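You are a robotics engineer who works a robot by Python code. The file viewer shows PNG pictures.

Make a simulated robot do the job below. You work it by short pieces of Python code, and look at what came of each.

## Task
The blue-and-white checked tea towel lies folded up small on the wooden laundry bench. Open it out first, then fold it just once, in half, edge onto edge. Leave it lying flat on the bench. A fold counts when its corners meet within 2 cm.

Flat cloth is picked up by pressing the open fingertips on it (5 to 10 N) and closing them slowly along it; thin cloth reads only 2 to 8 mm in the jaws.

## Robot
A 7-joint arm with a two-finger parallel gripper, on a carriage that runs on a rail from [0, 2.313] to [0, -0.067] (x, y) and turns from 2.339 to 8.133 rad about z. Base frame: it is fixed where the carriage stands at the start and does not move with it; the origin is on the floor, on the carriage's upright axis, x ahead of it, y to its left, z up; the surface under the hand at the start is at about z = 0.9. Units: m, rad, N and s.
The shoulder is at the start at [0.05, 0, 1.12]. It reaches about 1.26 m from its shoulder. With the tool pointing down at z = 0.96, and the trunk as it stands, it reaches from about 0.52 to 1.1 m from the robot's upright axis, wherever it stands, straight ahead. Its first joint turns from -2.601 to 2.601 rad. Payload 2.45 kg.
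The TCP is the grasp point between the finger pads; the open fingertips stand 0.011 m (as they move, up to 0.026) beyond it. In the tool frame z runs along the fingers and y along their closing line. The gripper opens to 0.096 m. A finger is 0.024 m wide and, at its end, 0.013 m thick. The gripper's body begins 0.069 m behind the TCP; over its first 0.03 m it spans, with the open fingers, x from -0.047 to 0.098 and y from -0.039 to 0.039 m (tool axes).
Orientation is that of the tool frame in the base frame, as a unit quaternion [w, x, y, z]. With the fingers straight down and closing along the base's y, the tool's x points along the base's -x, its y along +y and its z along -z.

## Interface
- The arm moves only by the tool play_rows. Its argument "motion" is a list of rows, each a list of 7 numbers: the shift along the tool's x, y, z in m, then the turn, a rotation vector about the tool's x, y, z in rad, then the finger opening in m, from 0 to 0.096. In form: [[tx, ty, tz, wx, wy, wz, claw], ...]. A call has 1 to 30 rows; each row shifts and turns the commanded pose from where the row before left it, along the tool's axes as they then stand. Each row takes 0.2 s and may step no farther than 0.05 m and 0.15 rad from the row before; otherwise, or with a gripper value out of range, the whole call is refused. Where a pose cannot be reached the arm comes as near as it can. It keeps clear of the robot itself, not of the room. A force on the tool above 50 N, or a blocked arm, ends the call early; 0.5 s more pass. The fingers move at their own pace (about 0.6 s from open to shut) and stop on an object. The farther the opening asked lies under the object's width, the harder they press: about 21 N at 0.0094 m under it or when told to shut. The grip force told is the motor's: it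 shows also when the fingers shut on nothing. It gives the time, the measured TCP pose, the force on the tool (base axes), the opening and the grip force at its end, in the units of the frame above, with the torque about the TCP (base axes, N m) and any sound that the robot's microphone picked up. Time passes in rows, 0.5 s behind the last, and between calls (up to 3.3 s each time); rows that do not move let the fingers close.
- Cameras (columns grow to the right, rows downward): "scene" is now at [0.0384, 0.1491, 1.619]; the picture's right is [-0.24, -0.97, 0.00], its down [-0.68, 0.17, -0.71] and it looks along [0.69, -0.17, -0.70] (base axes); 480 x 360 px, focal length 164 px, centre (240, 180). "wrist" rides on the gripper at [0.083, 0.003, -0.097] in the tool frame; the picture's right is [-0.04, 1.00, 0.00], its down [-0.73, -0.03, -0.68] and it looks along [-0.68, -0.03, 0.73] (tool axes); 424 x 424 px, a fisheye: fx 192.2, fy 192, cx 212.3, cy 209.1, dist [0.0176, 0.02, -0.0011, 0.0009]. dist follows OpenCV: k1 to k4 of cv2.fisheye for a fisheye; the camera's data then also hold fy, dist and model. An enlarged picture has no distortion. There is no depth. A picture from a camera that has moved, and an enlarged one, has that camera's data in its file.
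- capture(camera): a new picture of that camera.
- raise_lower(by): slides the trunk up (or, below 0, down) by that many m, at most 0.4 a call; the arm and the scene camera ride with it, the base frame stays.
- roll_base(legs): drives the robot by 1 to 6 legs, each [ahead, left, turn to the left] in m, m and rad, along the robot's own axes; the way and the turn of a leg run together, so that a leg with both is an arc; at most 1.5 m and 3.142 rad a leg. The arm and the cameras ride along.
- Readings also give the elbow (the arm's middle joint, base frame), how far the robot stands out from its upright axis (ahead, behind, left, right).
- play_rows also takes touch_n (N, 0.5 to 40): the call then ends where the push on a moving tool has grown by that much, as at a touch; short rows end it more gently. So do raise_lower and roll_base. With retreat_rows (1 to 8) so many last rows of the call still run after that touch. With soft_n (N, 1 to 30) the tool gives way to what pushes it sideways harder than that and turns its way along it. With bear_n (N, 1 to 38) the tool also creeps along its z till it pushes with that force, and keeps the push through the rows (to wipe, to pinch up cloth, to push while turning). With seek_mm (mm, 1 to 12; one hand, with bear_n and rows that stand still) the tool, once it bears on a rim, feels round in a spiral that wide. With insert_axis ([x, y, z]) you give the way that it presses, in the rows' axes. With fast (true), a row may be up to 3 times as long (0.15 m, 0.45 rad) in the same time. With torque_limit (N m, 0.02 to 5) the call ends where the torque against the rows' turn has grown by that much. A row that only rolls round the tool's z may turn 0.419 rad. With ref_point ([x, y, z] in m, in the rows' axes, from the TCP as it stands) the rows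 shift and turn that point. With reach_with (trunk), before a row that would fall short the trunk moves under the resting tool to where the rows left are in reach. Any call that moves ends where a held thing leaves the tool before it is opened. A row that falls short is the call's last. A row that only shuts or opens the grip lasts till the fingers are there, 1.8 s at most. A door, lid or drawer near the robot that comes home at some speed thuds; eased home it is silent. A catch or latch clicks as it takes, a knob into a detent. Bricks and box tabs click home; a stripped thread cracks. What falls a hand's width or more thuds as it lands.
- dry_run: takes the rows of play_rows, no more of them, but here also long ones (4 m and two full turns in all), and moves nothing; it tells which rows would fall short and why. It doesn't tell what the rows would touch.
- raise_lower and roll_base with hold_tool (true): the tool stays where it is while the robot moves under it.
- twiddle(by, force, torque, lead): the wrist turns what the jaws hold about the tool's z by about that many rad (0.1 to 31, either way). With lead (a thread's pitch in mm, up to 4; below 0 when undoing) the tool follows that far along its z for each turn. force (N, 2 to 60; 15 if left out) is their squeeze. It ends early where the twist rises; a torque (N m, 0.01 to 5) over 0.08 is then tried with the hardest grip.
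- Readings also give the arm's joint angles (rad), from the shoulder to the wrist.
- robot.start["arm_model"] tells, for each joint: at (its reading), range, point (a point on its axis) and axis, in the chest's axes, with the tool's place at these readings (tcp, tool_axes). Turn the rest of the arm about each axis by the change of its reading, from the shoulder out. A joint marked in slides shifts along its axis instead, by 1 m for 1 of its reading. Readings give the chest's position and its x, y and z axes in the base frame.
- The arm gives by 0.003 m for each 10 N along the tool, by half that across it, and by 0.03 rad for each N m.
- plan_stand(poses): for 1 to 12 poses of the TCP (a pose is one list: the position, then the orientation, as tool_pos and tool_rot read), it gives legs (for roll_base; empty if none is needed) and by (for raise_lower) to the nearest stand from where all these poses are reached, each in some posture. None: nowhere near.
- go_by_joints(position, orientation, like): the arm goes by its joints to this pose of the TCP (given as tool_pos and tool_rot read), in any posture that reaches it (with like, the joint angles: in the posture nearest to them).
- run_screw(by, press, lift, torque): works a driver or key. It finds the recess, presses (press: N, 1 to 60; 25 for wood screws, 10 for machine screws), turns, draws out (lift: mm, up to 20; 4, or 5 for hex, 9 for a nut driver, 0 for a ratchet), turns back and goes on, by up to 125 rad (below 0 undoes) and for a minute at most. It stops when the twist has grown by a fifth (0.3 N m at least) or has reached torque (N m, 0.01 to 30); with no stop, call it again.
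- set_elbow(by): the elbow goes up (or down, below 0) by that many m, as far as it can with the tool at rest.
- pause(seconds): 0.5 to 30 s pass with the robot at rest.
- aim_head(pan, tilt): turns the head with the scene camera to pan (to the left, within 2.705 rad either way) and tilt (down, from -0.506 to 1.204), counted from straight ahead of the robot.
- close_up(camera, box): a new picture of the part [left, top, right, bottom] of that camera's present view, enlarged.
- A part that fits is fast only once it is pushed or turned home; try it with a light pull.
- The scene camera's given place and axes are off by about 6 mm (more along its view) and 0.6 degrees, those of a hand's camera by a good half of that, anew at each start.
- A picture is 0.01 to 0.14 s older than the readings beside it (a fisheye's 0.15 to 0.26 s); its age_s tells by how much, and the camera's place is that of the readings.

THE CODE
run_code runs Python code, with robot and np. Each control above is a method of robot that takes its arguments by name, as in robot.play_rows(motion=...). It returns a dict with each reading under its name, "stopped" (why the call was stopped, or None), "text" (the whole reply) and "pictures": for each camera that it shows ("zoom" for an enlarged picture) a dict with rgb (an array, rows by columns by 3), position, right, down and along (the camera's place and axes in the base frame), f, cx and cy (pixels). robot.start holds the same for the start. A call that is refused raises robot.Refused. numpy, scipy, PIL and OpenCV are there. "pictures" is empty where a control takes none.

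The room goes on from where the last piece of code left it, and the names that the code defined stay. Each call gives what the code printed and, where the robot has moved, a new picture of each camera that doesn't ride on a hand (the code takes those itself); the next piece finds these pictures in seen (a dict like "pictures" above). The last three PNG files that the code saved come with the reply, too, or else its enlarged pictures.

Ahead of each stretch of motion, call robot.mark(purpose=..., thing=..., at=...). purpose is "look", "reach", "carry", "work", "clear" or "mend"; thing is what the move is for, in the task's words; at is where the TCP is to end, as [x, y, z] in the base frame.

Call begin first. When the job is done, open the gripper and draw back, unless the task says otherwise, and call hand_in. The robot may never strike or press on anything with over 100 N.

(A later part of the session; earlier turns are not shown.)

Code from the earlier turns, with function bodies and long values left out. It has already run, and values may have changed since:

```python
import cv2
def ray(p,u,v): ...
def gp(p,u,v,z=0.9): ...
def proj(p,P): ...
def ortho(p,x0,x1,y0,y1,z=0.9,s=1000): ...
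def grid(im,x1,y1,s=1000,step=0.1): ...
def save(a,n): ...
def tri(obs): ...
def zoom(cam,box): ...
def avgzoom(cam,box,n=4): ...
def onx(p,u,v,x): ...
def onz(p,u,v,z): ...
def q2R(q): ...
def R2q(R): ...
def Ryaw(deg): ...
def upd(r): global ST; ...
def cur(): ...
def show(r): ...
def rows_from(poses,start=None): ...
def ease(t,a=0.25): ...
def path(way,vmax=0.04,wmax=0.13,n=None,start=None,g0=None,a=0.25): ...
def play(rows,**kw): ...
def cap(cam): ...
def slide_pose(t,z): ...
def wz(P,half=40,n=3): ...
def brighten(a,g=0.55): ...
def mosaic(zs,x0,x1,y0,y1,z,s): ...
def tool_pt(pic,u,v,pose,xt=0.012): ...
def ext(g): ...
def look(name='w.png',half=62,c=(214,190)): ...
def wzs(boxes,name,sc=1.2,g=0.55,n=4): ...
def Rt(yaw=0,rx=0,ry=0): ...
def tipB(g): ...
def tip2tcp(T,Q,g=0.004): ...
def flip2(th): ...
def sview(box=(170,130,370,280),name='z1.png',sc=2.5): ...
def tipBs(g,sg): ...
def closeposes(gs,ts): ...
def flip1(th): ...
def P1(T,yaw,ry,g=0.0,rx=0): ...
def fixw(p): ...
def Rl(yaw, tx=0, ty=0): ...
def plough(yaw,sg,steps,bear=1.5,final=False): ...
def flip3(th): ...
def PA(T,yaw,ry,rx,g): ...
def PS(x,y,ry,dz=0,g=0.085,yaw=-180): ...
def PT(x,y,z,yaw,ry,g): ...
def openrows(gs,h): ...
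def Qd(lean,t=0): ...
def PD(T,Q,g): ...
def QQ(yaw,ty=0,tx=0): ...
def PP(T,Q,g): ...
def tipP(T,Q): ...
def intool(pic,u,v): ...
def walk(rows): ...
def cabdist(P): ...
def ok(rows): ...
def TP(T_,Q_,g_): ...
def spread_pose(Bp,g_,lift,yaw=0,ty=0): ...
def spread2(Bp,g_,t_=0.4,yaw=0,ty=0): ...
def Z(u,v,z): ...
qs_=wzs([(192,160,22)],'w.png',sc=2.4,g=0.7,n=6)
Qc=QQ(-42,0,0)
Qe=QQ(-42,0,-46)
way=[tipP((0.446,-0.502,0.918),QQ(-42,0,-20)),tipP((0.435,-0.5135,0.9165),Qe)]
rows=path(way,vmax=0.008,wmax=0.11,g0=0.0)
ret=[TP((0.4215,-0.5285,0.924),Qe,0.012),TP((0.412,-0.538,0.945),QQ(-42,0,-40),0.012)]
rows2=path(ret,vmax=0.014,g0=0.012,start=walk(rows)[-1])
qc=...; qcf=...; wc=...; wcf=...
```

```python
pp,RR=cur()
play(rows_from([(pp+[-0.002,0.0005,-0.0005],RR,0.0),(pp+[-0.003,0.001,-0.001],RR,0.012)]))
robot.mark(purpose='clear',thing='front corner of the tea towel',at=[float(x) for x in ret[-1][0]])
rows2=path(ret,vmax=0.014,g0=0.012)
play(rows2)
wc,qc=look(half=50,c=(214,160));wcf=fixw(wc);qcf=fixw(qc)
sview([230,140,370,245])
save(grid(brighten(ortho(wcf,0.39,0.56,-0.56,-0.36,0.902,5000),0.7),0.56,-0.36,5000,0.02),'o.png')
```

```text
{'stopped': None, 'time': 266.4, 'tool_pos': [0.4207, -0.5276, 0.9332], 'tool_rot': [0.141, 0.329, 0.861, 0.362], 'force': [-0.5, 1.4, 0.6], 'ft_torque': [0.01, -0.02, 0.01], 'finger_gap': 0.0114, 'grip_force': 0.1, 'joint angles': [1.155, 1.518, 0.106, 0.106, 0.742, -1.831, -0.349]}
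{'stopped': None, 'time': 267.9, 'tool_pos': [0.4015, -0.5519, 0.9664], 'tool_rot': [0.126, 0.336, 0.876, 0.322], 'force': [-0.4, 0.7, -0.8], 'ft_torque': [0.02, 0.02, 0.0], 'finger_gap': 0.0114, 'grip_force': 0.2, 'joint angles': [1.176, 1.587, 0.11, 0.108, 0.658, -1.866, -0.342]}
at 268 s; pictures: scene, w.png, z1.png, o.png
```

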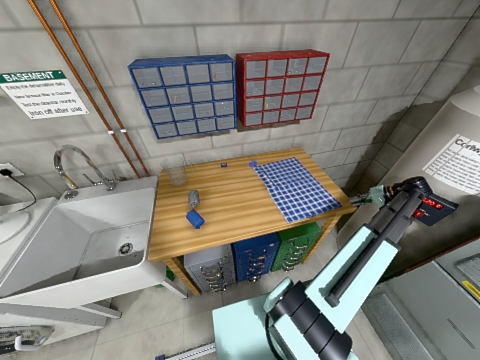

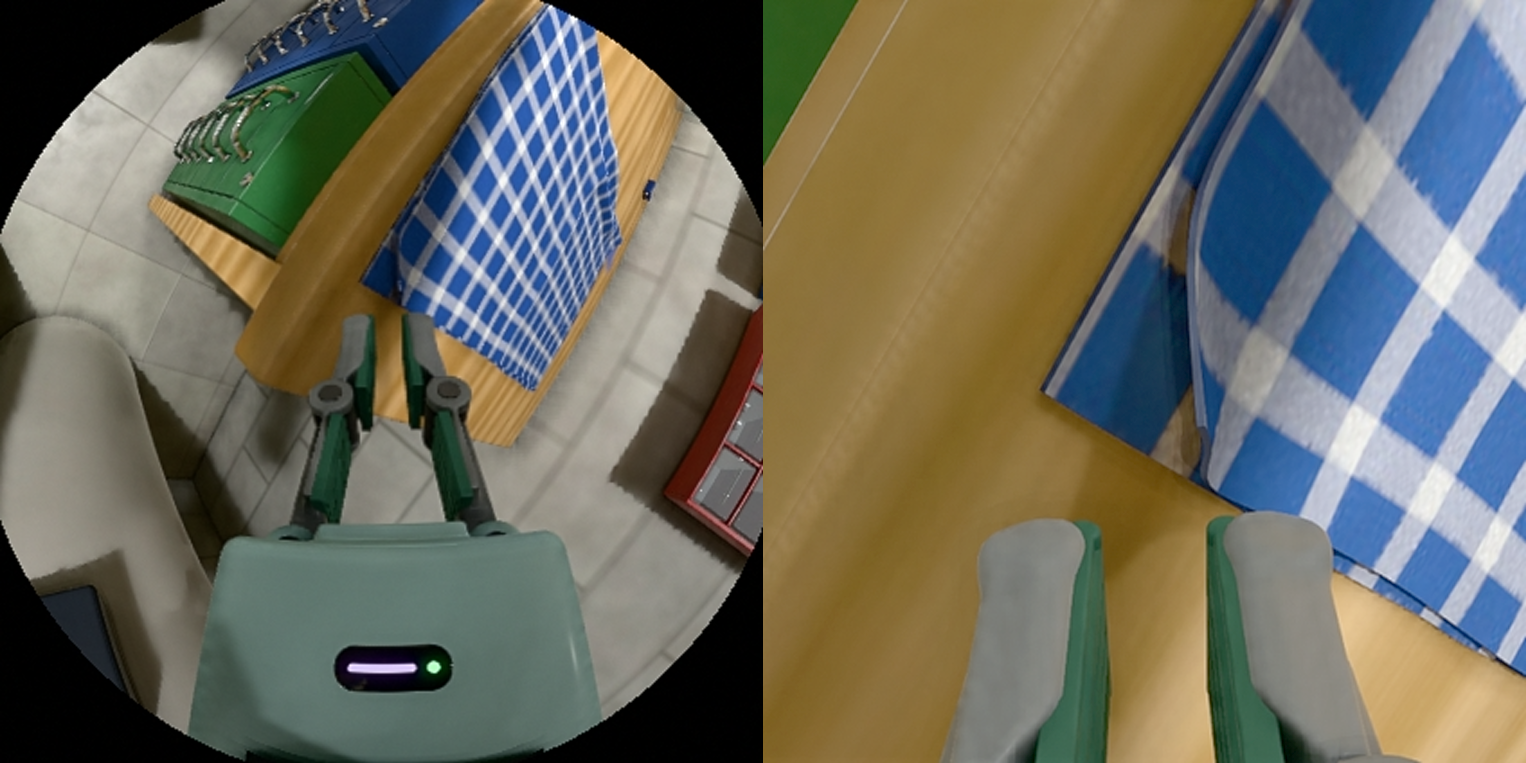

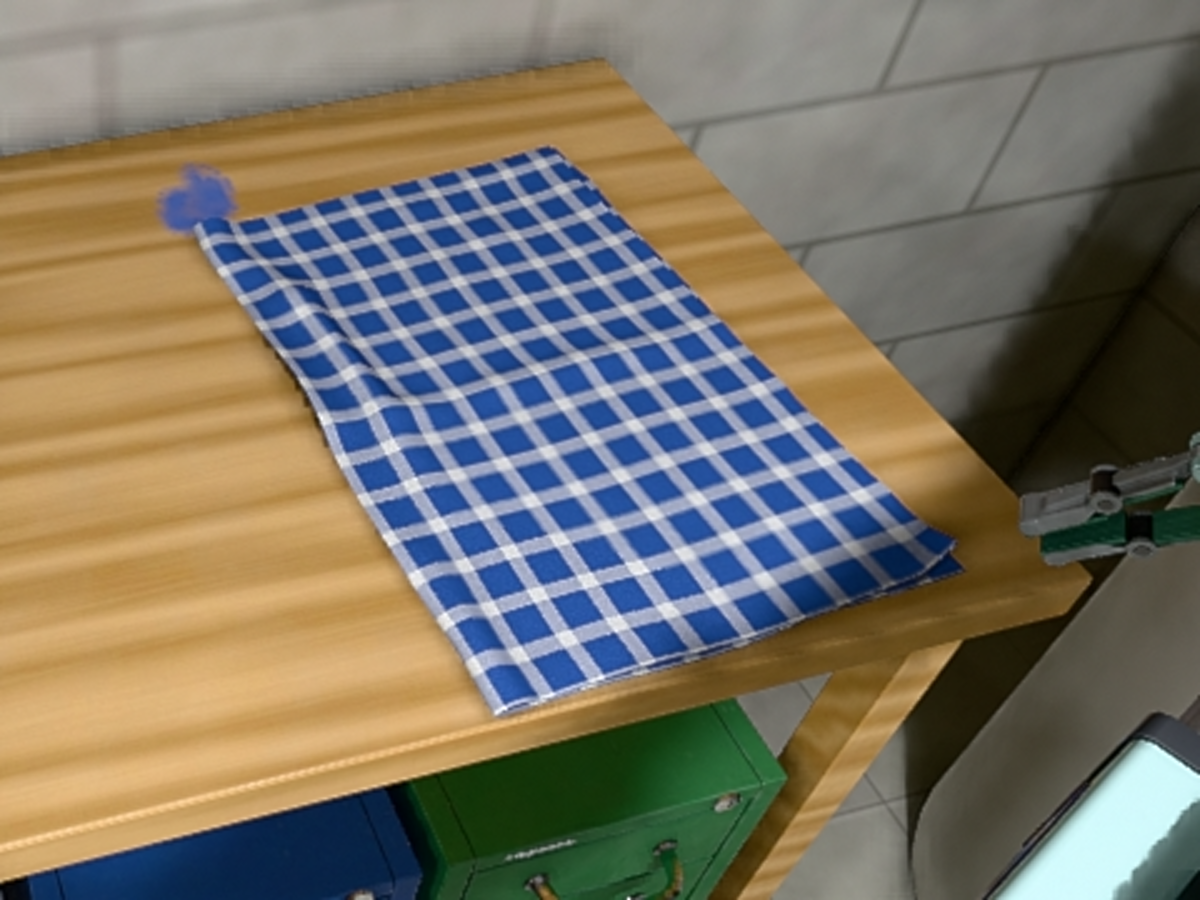

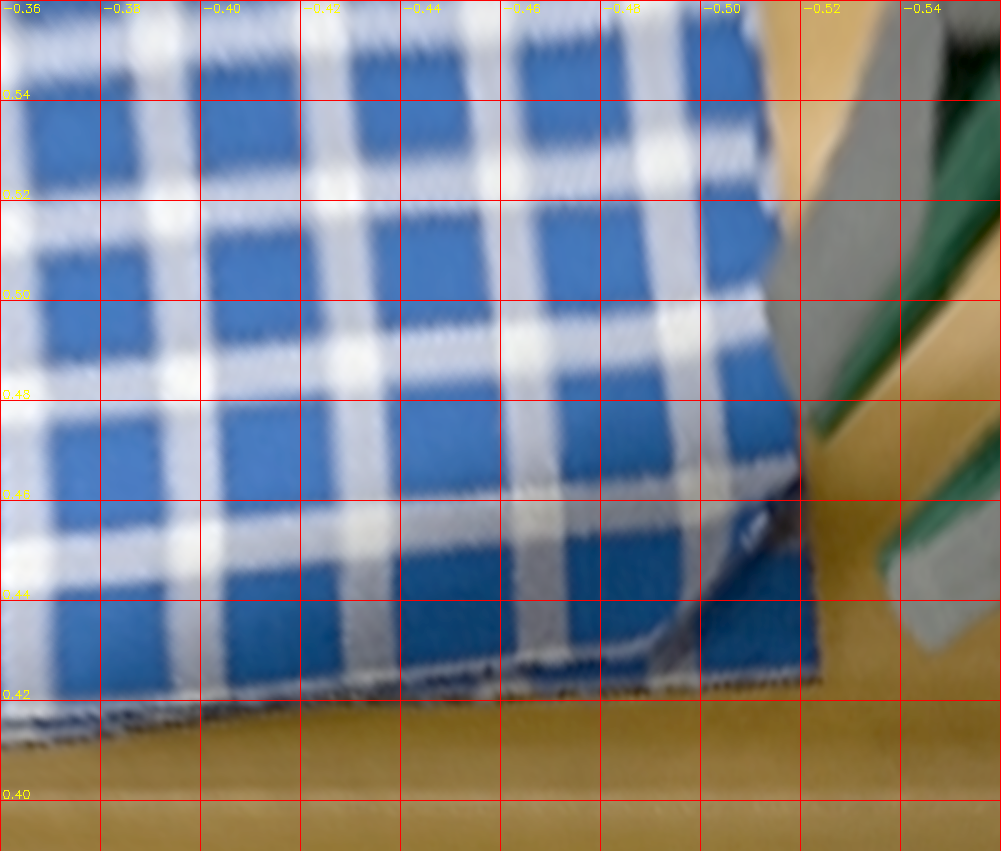

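```python
Qc=QQ(-42,0,0)
way=[TP((0.434,-0.515,0.95),QQ(-42,0,-18),0.006),TP((0.447,-0.503,0.931),Qc,0.003),TP((0.443,-0.5075,0.907),Qc,0.003)]
rows=path(way,vmax=0.016,wmax=0.12,g0=0.012);print(len(rows))
if ok(rows):
    robot.mark(purpose='work',thing='tea towel: press the front corner flat',at=[0.443,-0.5075,0.926])
    play(rows)
    play([[0,0,0,0,0,0,0.003]]*9,bear_n=10)
    pp,RR=cur();print('tip',pp+RR.apply([0,0,ext(0.003)]))
    wc,qc=look(half=50,c=(205,180));wcf=fixw(wc);qcf=fixw(qc)
```

```text
10
{'stopped': None, 'time': 270.5, 'tool_pos': [0.4412, -0.5067, 0.9288], 'tool_rot': [0.0, 0.357, 0.934, -0.002], 'force': [0.6, 0.0, 0.8], 'ft_torque': [0.01, -0.01, 0.01], 'finger_gap': 0.0023, 'grip_force': 0.0, 'joint angles': [0.878, 1.613, 0.08, 0.079, -0.003, -1.609, -0.154]}
{'stopped': None, 'time': 272.5, 'tool_pos': [0.4418, -0.5065, 0.9277], 'tool_rot': [0.001, 0.356, 0.934, -0.002], 'force': [0.8, 0.0, 9.6], 'ft_torque': [-0.01, 0.02, 0.01], 'finger_gap': 0.0018, 'grip_force': 0.0, 'joint angles': [0.878, 1.609, 0.08, 0.079, -0.003, -1.606, -0.154]}
tip [ 0.44181064 -0.50660661  0.90375422]
at 273 s; pictures: scene, w.png
```

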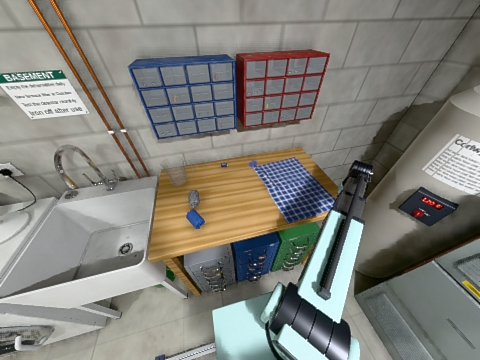

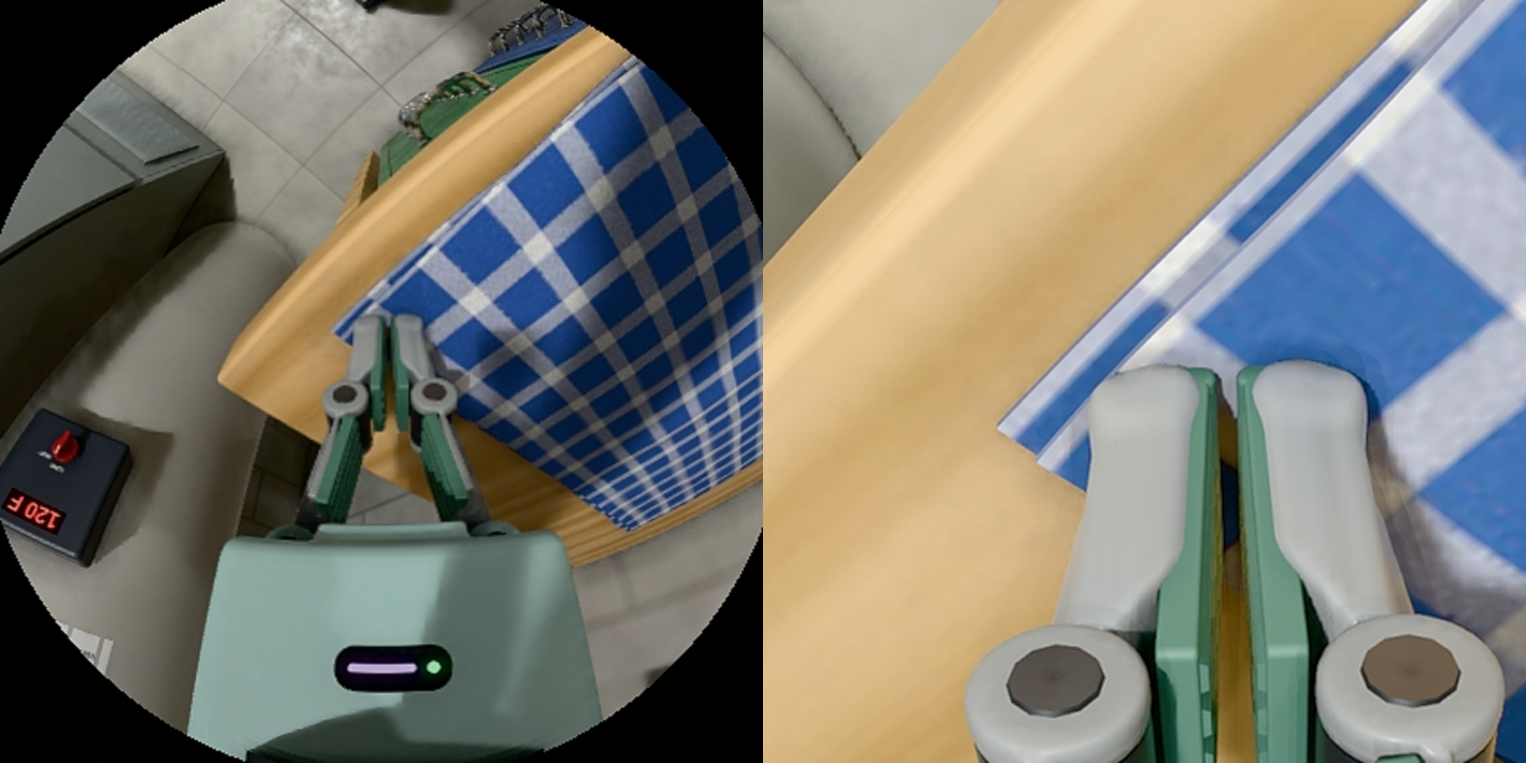

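```python
robot.mark(purpose='clear',thing='front corner of the tea towel',at=[0.455,-0.492,0.985])
way=[TP((0.4425,-0.506,0.922),Qc,0.006),TP((0.455,-0.49,0.96),QQ(-38,0,0),0.025)]
play(path(way,vmax=0.022,g0=0.003))
wc,qc=look(half=45,c=(185,160));wcf=fixw(wc);qcf=fixw(qc)
sview([230,140,370,245])
```

```text
{'stopped': None, 'time': 273.9, 'tool_pos': [0.456, -0.4884, 0.985], 'tool_rot': [-0.001, 0.327, 0.945, 0.0], 'force': [0.8, 1.2, -0.4], 'ft_torque': [-0.01, 0.0, -0.05], 'finger_gap': 0.0251, 'grip_force': 0.1, 'joint angles': [0.841, 1.7, 0.08, 0.08, -0.002, -1.703, -0.18]}
at 274 s; pictures: scene, w.png, z1.png
```

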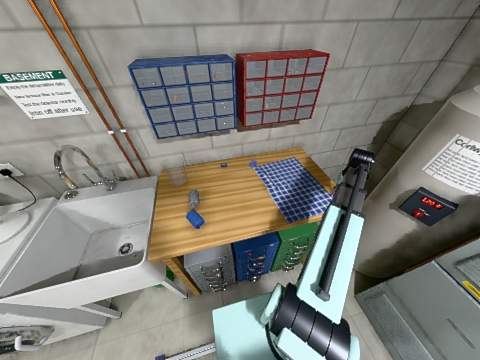

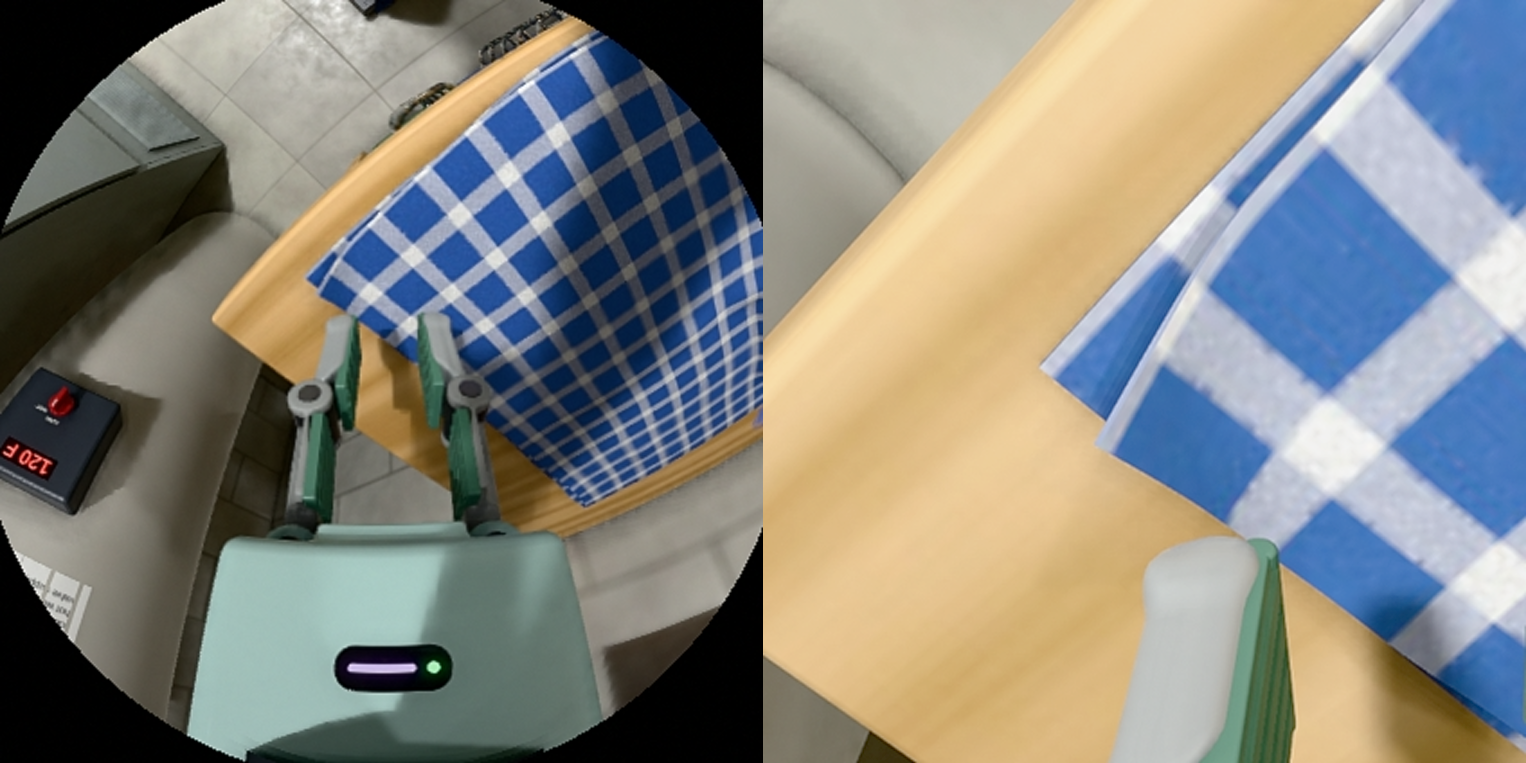

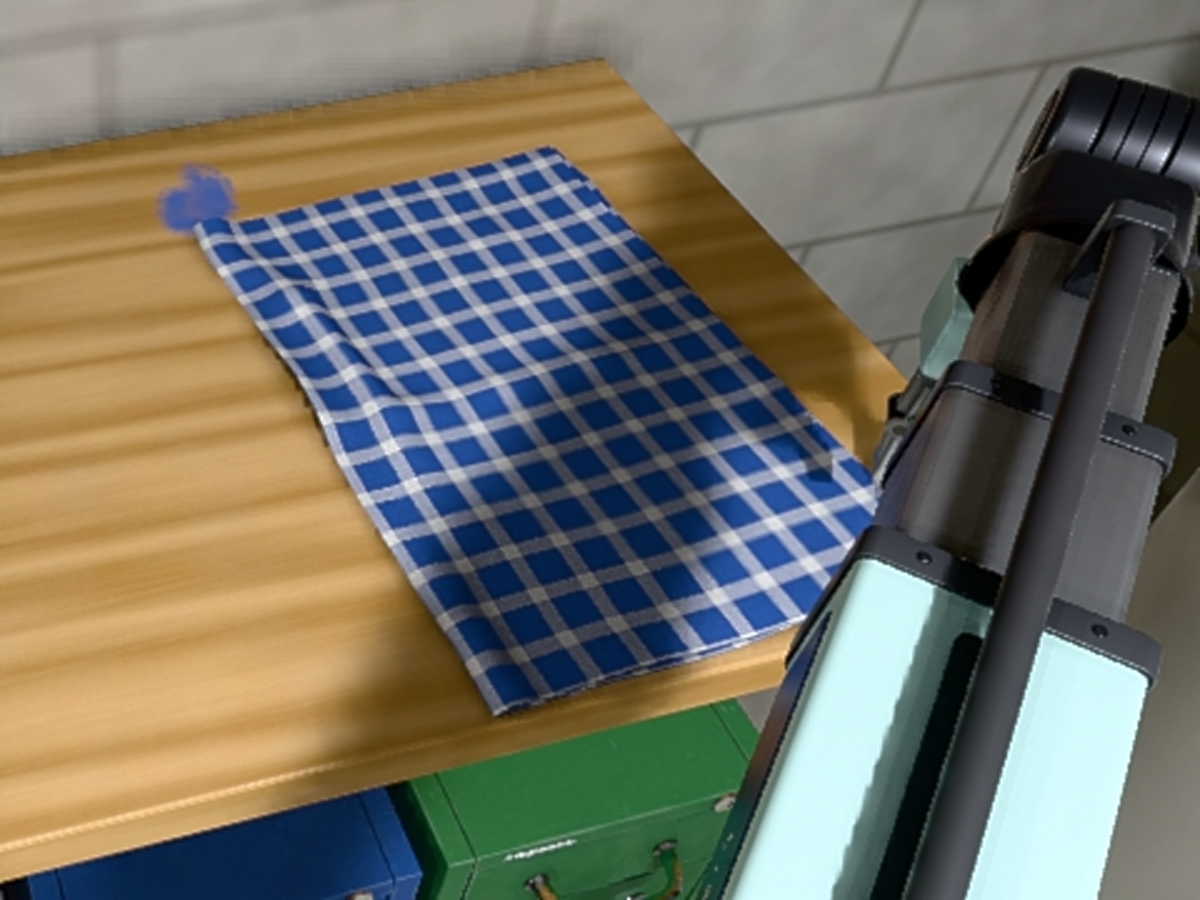

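```python
Bc=Z(1042,370,0.901);print('bottom',Bc)
X1=Z(1333,443,0.904);print('cross1',X1)
for z_ in (0.903,0.907,0.911,0.915,0.919):
    Tt=Z(1097,443,z_);print(Tt,'dist',round(np.linalg.norm(Tt-Bc),4),'to cross',round(np.linalg.norm(Tt-X1),4))
print('end edge',Z(1430,678,0.903),'cross2',Z(1500,580,0.903),'near edge',Z(1322,135,0.903),Z(1375,68,0.903))
qs=avgzoom('scene',[284,150,304,165],10);save(brighten(cv2.resize(qs['rgb'],None,fx=2.2,fy=2.2,interpolation=cv2.INTER_CUBIC),0.6),'z1.png')
qs_=wzs([(328,272,14),(400,170,24)],'w.png',sc=1.8,g=0.7,n=6)
qs=avgzoom('scene',[245,158,305,228],6);save(brighten(cv2.resize(qs['rgb'],None,fx=2.6,fy=2.6,interpolation=cv2.INTER_CUBIC),0.7),'z2.png')
```

```text
bottom [ 0.4251 -0.5259  0.901 ]
cross1 [ 0.4577 -0.502   0.904 ]
[ 0.4367 -0.5274  0.903 ] dist 0.0119 to cross 0.033
[ 0.4356 -0.5253  0.907 ] dist 0.0121 to cross 0.0323
[ 0.4345 -0.5232  0.911 ] dist 0.014 to cross 0.0322
[ 0.4334 -0.5211  0.915 ] dist 0.017 to cross 0.0328
[ 0.4323 -0.519   0.919 ] dist 0.0206 to cross 0.034
end edge [ 0.4989 -0.5182  0.903 ] cross2 [ 0.4913 -0.4985  0.903 ] near edge [ 0.4267 -0.4762  0.903 ] [ 0.4252 -0.4665  0.903 ]
at 274 s; pictures: z1.png, w.png, z2.png
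```

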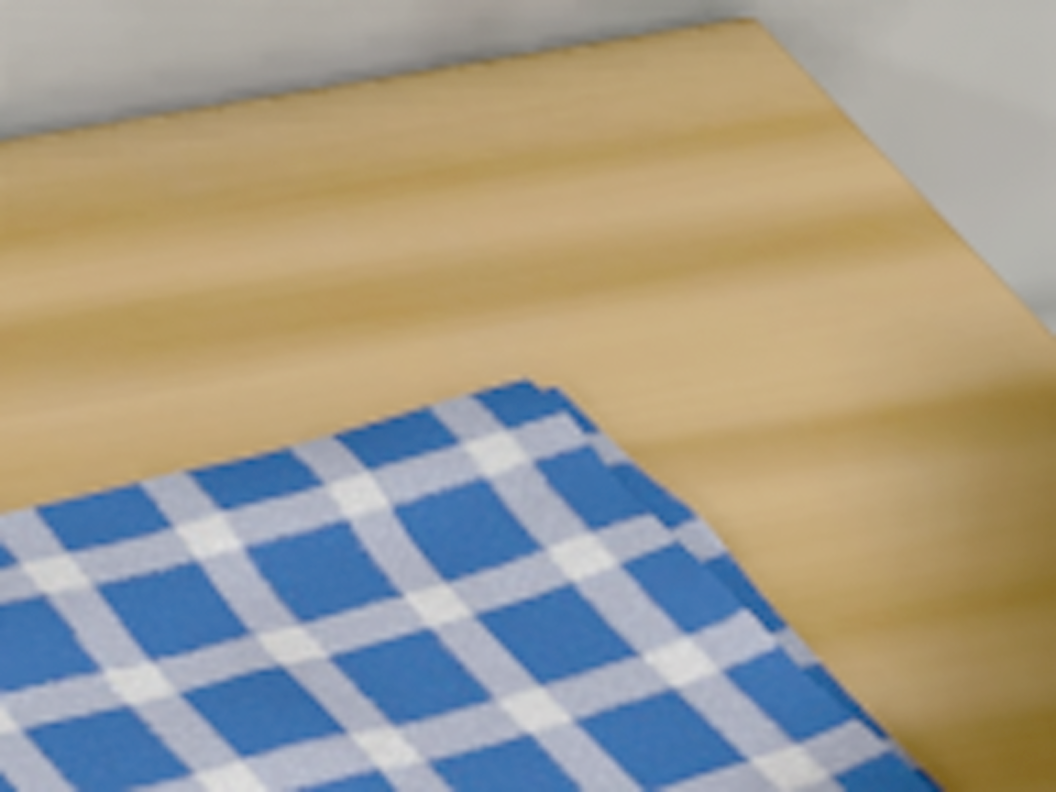

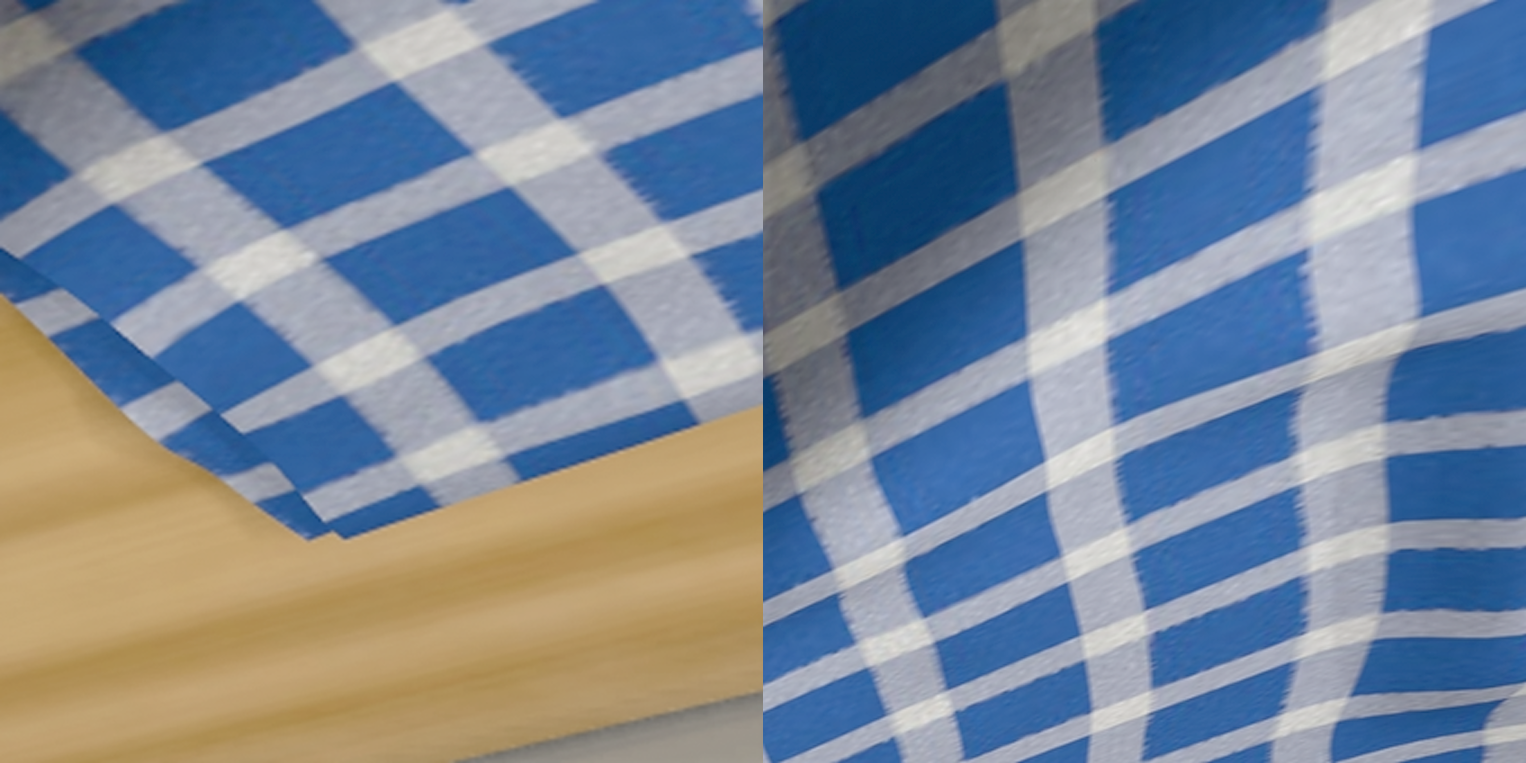

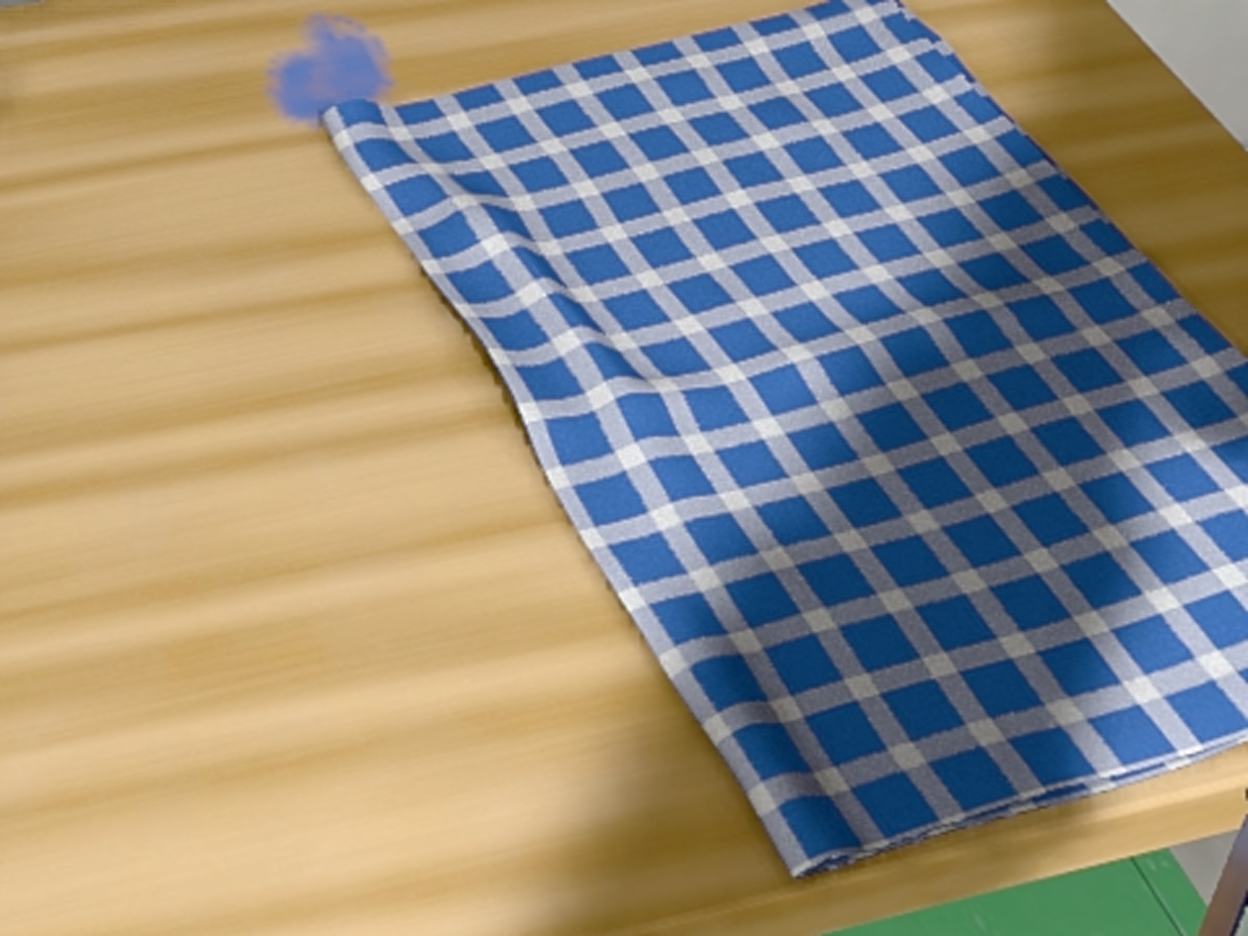

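```python
q_prev=qcf
Qh=QQ(46,0,0)
way=[TP((0.4435,-0.508,0.945),Qh,0.004)]
rows=path(way,vmax=0.02,wmax=0.14);print(len(rows))
if ok(rows):
    robot.mark(purpose='work',thing='tea towel: iron the crease of the front corner',at=[0.4435,-0.508,0.927])
    play(rows)
    wc,qc=look(half=45,c=(214,140));wcf=fixw(wc);qcf=fixw(qc)
```

```text
14
{'stopped': None, 'time': 277.5, 'tool_pos': [0.443, -0.5101, 0.9678], 'tool_rot': [-0.001, -0.394, 0.919, 0.002], 'force': [-0.1, -0.5, 0.1], 'ft_torque': [0.01, -0.01, 0.0], 'finger_gap': 0.0052, 'grip_force': 0.1, 'joint angles': [0.881, 1.674, 0.084, 0.082, -0.002, -1.677, -1.693]}
at 278 s; pictures: scene, w.png
```

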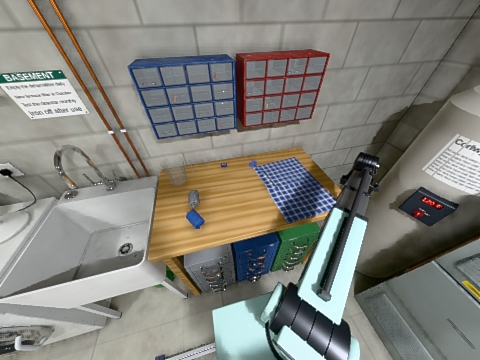

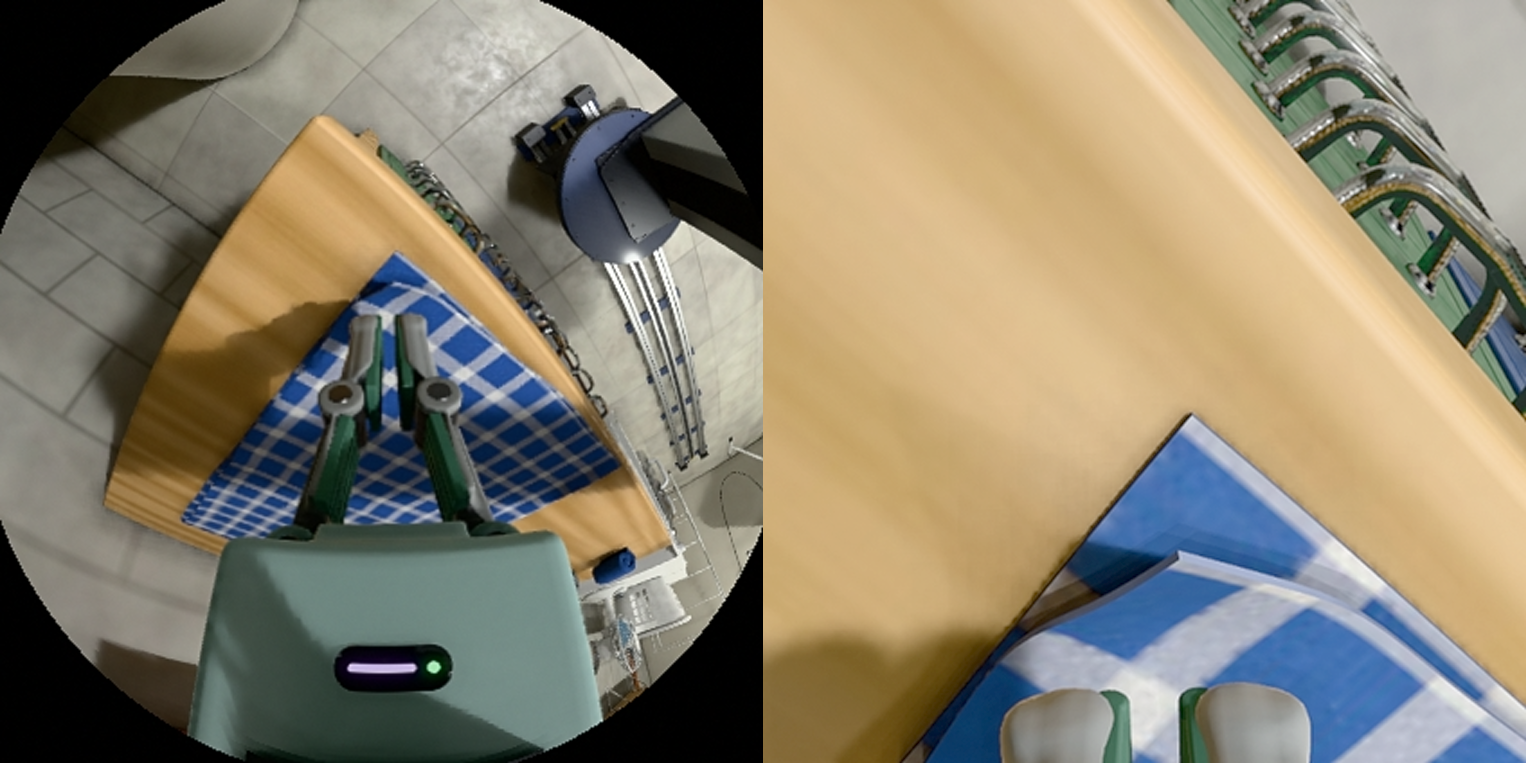

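```python
def T2(pa,a_,pb,b_): return tri([(pa,(a_[0]-763)/1.8,a_[1]/1.8),(pb,(b_[0]-763)/1.8,b_[1]/1.8)])
Xb,rb=T2(q_prev,(1042,370),qcf,(1190,415));Xt,rt=T2(q_prev,(1097,443),qcf,(1178,555));Xc,rc=T2(q_prev,(1333,443),qcf,(1165,680))
print(Xb.round(4),np.round(rb,4));print(Xt.round(4),np.round(rt,4));print(Xc.round(4),np.round(rc,4));print((Xt-Xb).round(4),np.linalg.norm(Xt-Xb))
Xs,rs=T2(q_prev,(1180,315),qcf,(1290,592));print('stripe1 at near edge',Xs.round(4),np.round(rs,4))
Xs,rs=T2(q_prev,(1245,540),qcf,(1020,648));print('cross1 at end edge',Xs.round(4),np.round(rs,4))
```

```text
[ 0.4234 -0.5235  0.9054] [0.0007 0.0007]
[ 0.4314 -0.5178  0.921 ] [0.0004 0.0004]
[ 0.4531 -0.5003  0.907 ] [0.0032 0.0032]
[0.0079 0.0057 0.0156] 0.01840777873520357
stripe1 at near edge [ 0.4282 -0.5012  0.9128] [0.0006 0.0006]
cross1 at end edge [ 0.4582 -0.519   0.9102] [0.0003 0.0003]
at 278 s; pictures: none, as the robot has not moved
```

```python
Pi=np.array([0.4445,-0.508,0.9])
rows=path([TP((0.4455,-0.507,0.92),Qh,0.004),TP((Pi[0],Pi[1],0.9055),Qh,0.004)],vmax=0.014)
play(rows)
pp,RR=cur();tt=pp+RR.apply([0,0,ext(0.004)])
poses=[TP(tt,Qh,g_) for g_ in [0.004]*5+[0.008,0.012,0.016,0.020]+[0.020]*16]
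play(rows_from(poses),bear_n=14)
wc,qc=look(half=45,c=(214,175));wcf=fixw(wc);qcf=fixw(qc);q_press=qcf
pp,RR=cur()
way=[TP((0.4445,-0.508,0.92),Qh,0.02),TP((0.4435,-0.508,0.945),Qh,0.02)]
play(path(way,vmax=0.02))
wc,qc=look('w2.png',half=45,c=(214,140));wcf=fixw(wc);qcf=fixw(qc)
```

```text
{'stopped': None, 'time': 278.8, 'tool_pos': [0.4447, -0.5081, 0.9283], 'tool_rot': [-0.001, -0.388, 0.922, 0.002], 'force': [-0.3, -0.3, 1.0], 'ft_torque': [0.0, -0.03, 0.02], 'finger_gap': 0.0052, 'grip_force': 0.0, 'joint angles': [0.876, 1.611, 0.082, 0.082, -0.002, -1.614, -1.681]}
{'stopped': None, 'time': 284.2, 'tool_pos': [0.445, -0.5082, 0.9269], 'tool_rot': [0.004, -0.39, 0.921, -0.004], 'force': [0.6, -0.4, 13.6], 'ft_torque': [0.0, -0.07, 0.01], 'finger_gap': 0.0216, 'grip_force': 1.0, 'joint angles': [0.88, 1.607, 0.08, 0.08, 0.003, -1.599, -1.688]}
{'stopped': None, 'time': 285.4, 'tool_pos': [0.4448, -0.5075, 0.966], 'tool_rot': [-0.002, -0.391, 0.92, 0.0], 'force': [0.6, -0.4, -0.6], 'ft_torque': [0.03, -0.01, 0.0], 'finger_gap': 0.0198, 'grip_force': 0.1, 'joint angles': [0.878, 1.672, 0.082, 0.082, -0.003, -1.674, -1.686]}
at 285 s; pictures: scene, w.png, w2.png
```

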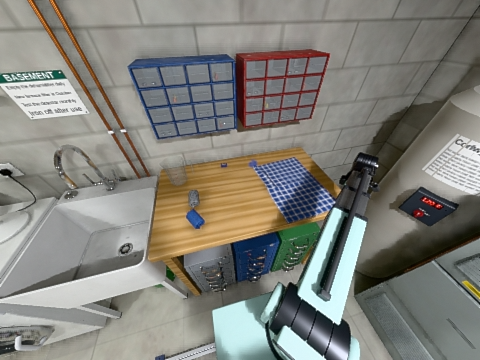

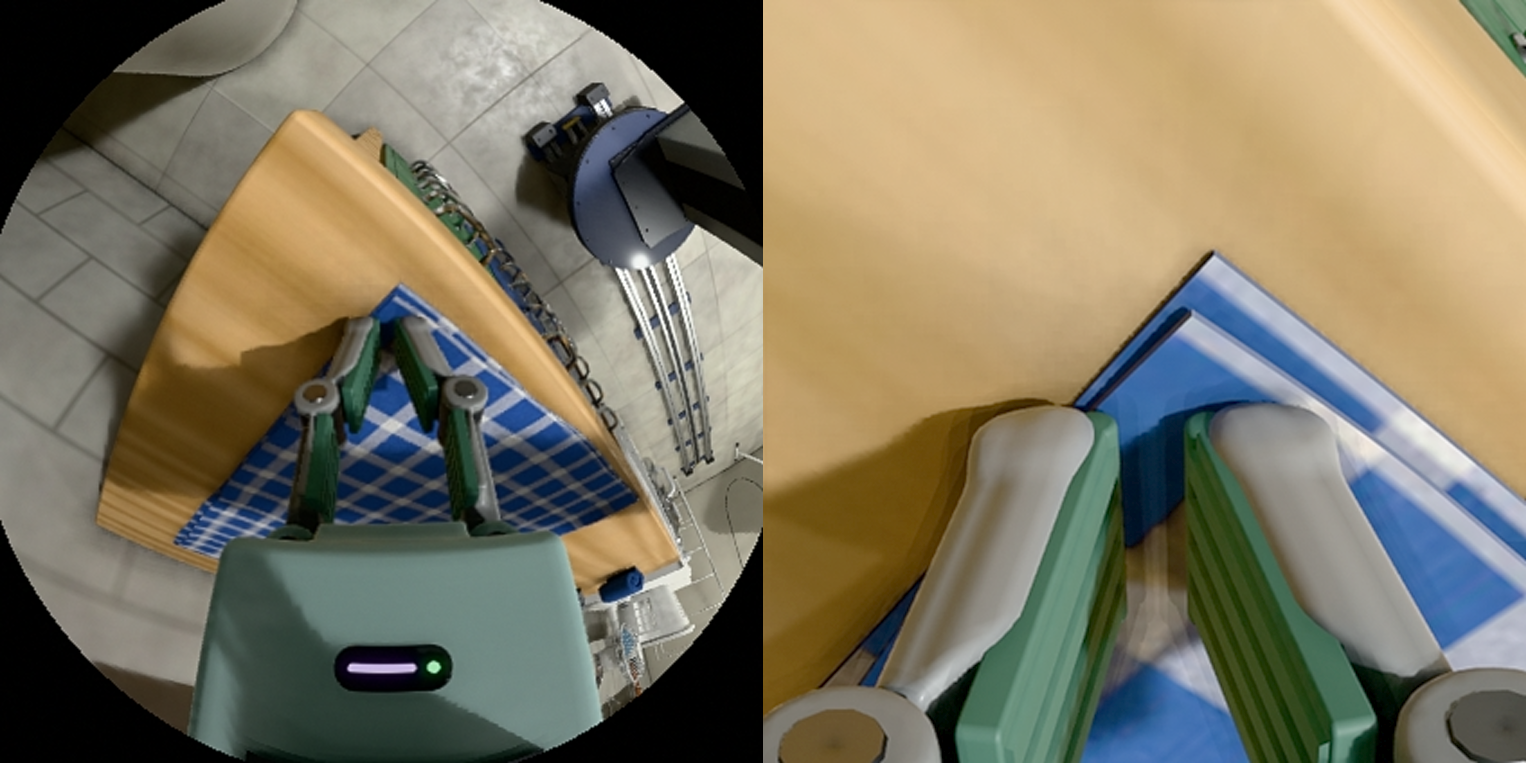

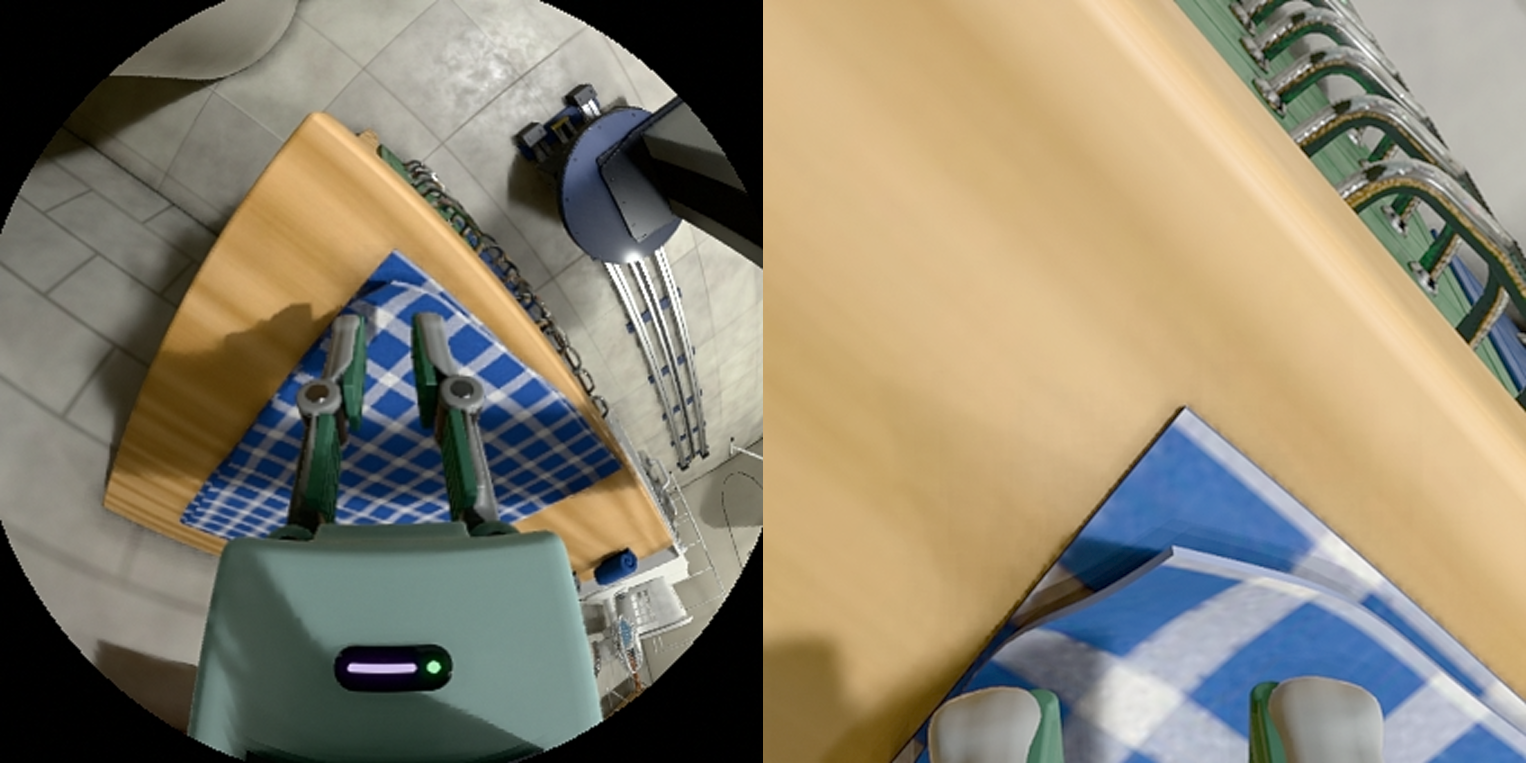

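```python
tipflat=gp(q_press,(1188-763)/1.8,312/1.8,0.904);botc=gp(q_press,(1214-763)/1.8,252/1.8,0.902);print(tipflat.round(4),botc.round(4))
dg=np.array([np.sin(np.radians(44)),np.cos(np.radians(44)),0]);Qa=QQ(-44,0,0);print(Qa.apply([0,1,0]),dg)
tip0=np.array([0.4295,-0.5222,0.0])
Cc=tip0+dg*0.031
way=[TP(Cc+[0,0,0.938],QQ(-30,0,0),0.04),TP(Cc+[0,0,0.926],Qa,0.04)]
rows=path(way,vmax=0.02,wmax=0.14);print(len(rows))
if ok(rows):
    robot.mark(purpose='work',thing='tea towel: take the crease out of the front corner',at=[float(x) for x in Cc+[0,0,0.927]])
    play(rows)
    wc,qc=look(half=50,c=(205,180));wcf=fixw(wc);qcf=fixw(qc)
    pp,RR=cur()
    for z_ in (0.915,0.92): print(RR.inv().apply(np.array([0.4314,-0.5178,z_])-pp).round(4), proj(qcf,[0.4314,-0.5178,z_])*1.8+[763,0])
```

```text
[ 0.4298 -0.5222  0.904 ] [ 0.4249 -0.5239  0.902 ]
[0.69465837 0.7193398  0.        ] [0.69465837 0.7193398  0.        ]
15
{'stopped': None, 'time': 288.7, 'tool_pos': [0.4502, -0.4997, 0.9515], 'tool_rot': [-0.002, 0.371, 0.928, 0.0], 'force': [0.6, -0.4, 0.5], 'ft_torque': [-0.02, -0.04, 0.0], 'finger_gap': 0.0394, 'grip_force': 0.1, 'joint angles': [0.864, 1.648, 0.08, 0.08, 0.0, -1.651, -0.108]}
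[ 0.001  -0.026   0.0365] [1021.08998145  390.73987459]
[ 0.001  -0.026   0.0315] [1016.78678118  415.27399692]
at 289 s; pictures: scene, w.png
```

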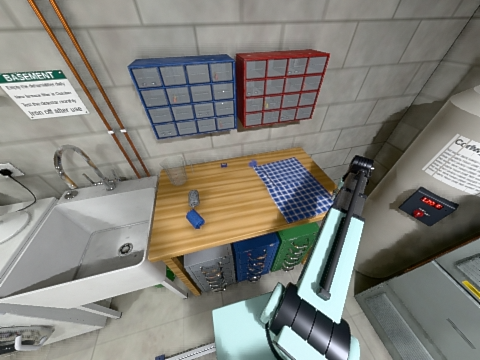

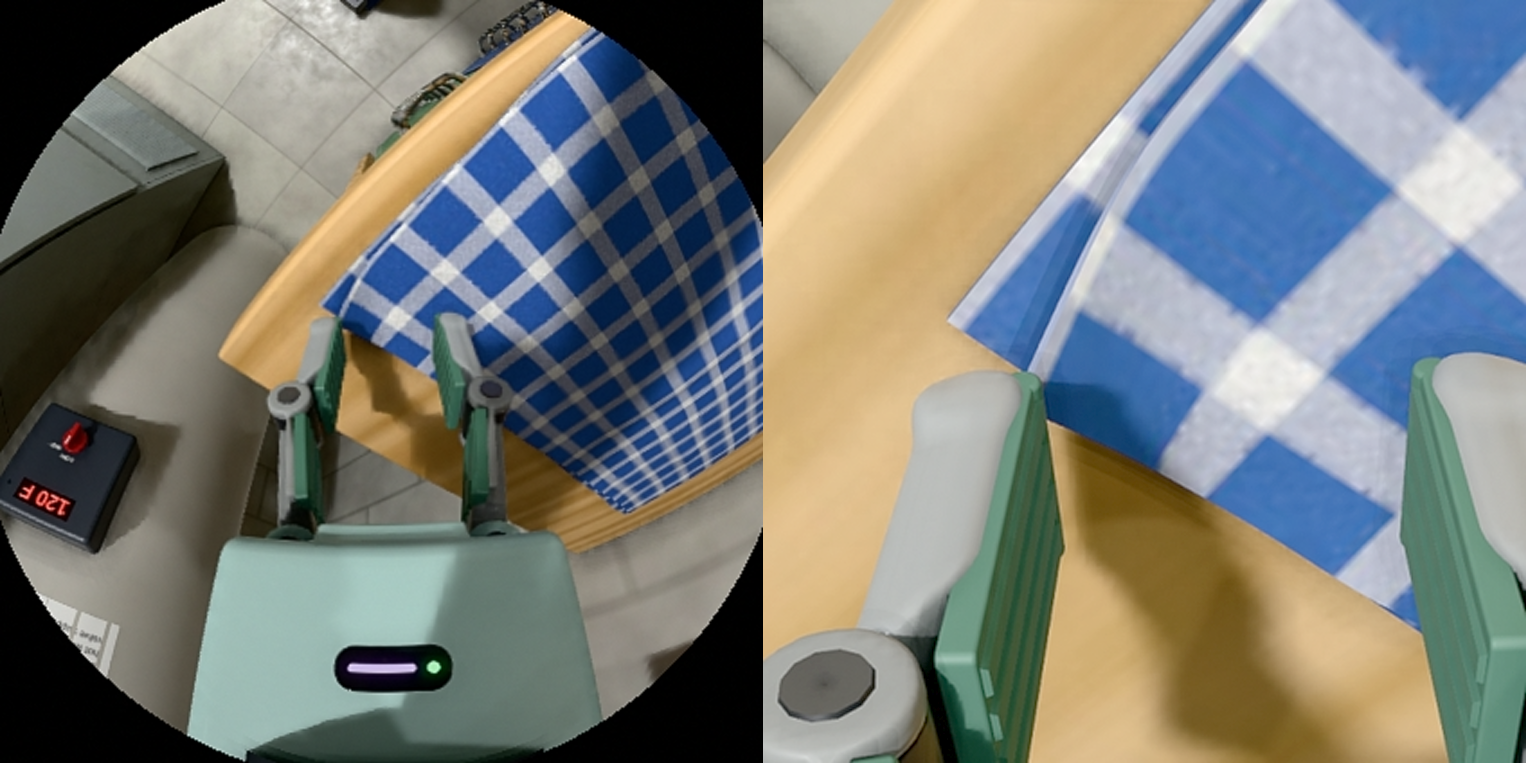

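```python
play(path([TP(Cc+[0,0,0.9055],Qa,0.04)],vmax=0.01))
pp,RR=cur();Bi=pp+RR.apply(tipBs(0.04,1))
def arch(g_): return (Bi-Qa.apply(tipBs(g_,1)),Qa,g_)
play(rows_from([arch(g_) for g_ in [0.04]*5+[0.035]*4]),bear_n=7)
wc,qc=look(half=50,c=(205,180));wcf=fixw(wc);qcf=fixw(qc)
```

```text
{'stopped': None, 'time': 289.7, 'tool_pos': [0.4493, -0.5016, 0.9306], 'tool_rot': [-0.002, 0.377, 0.926, 0.0], 'force': [-0.1, -0.8, 0.3], 'ft_torque': [0.01, 0.02, 0.01], 'finger_gap': 0.0394, 'grip_force': 0.1, 'joint angles': [0.866, 1.614, 0.08, 0.08, 0.0, -1.618, -0.099]}
{'stopped': None, 'time': 291.7, 'tool_pos': [0.4507, -0.4998, 0.9279], 'tool_rot': [0.003, 0.377, 0.926, -0.003], 'force': [-1.4, -2.2, 7.3], 'ft_torque': [-0.07, 0.12, 0.02], 'finger_gap': 0.0354, 'grip_force': 0.7, 'joint angles': [0.862, 1.609, 0.079, 0.079, -0.002, -1.604, -0.096]}
at 292 s; pictures: scene, w.png
```

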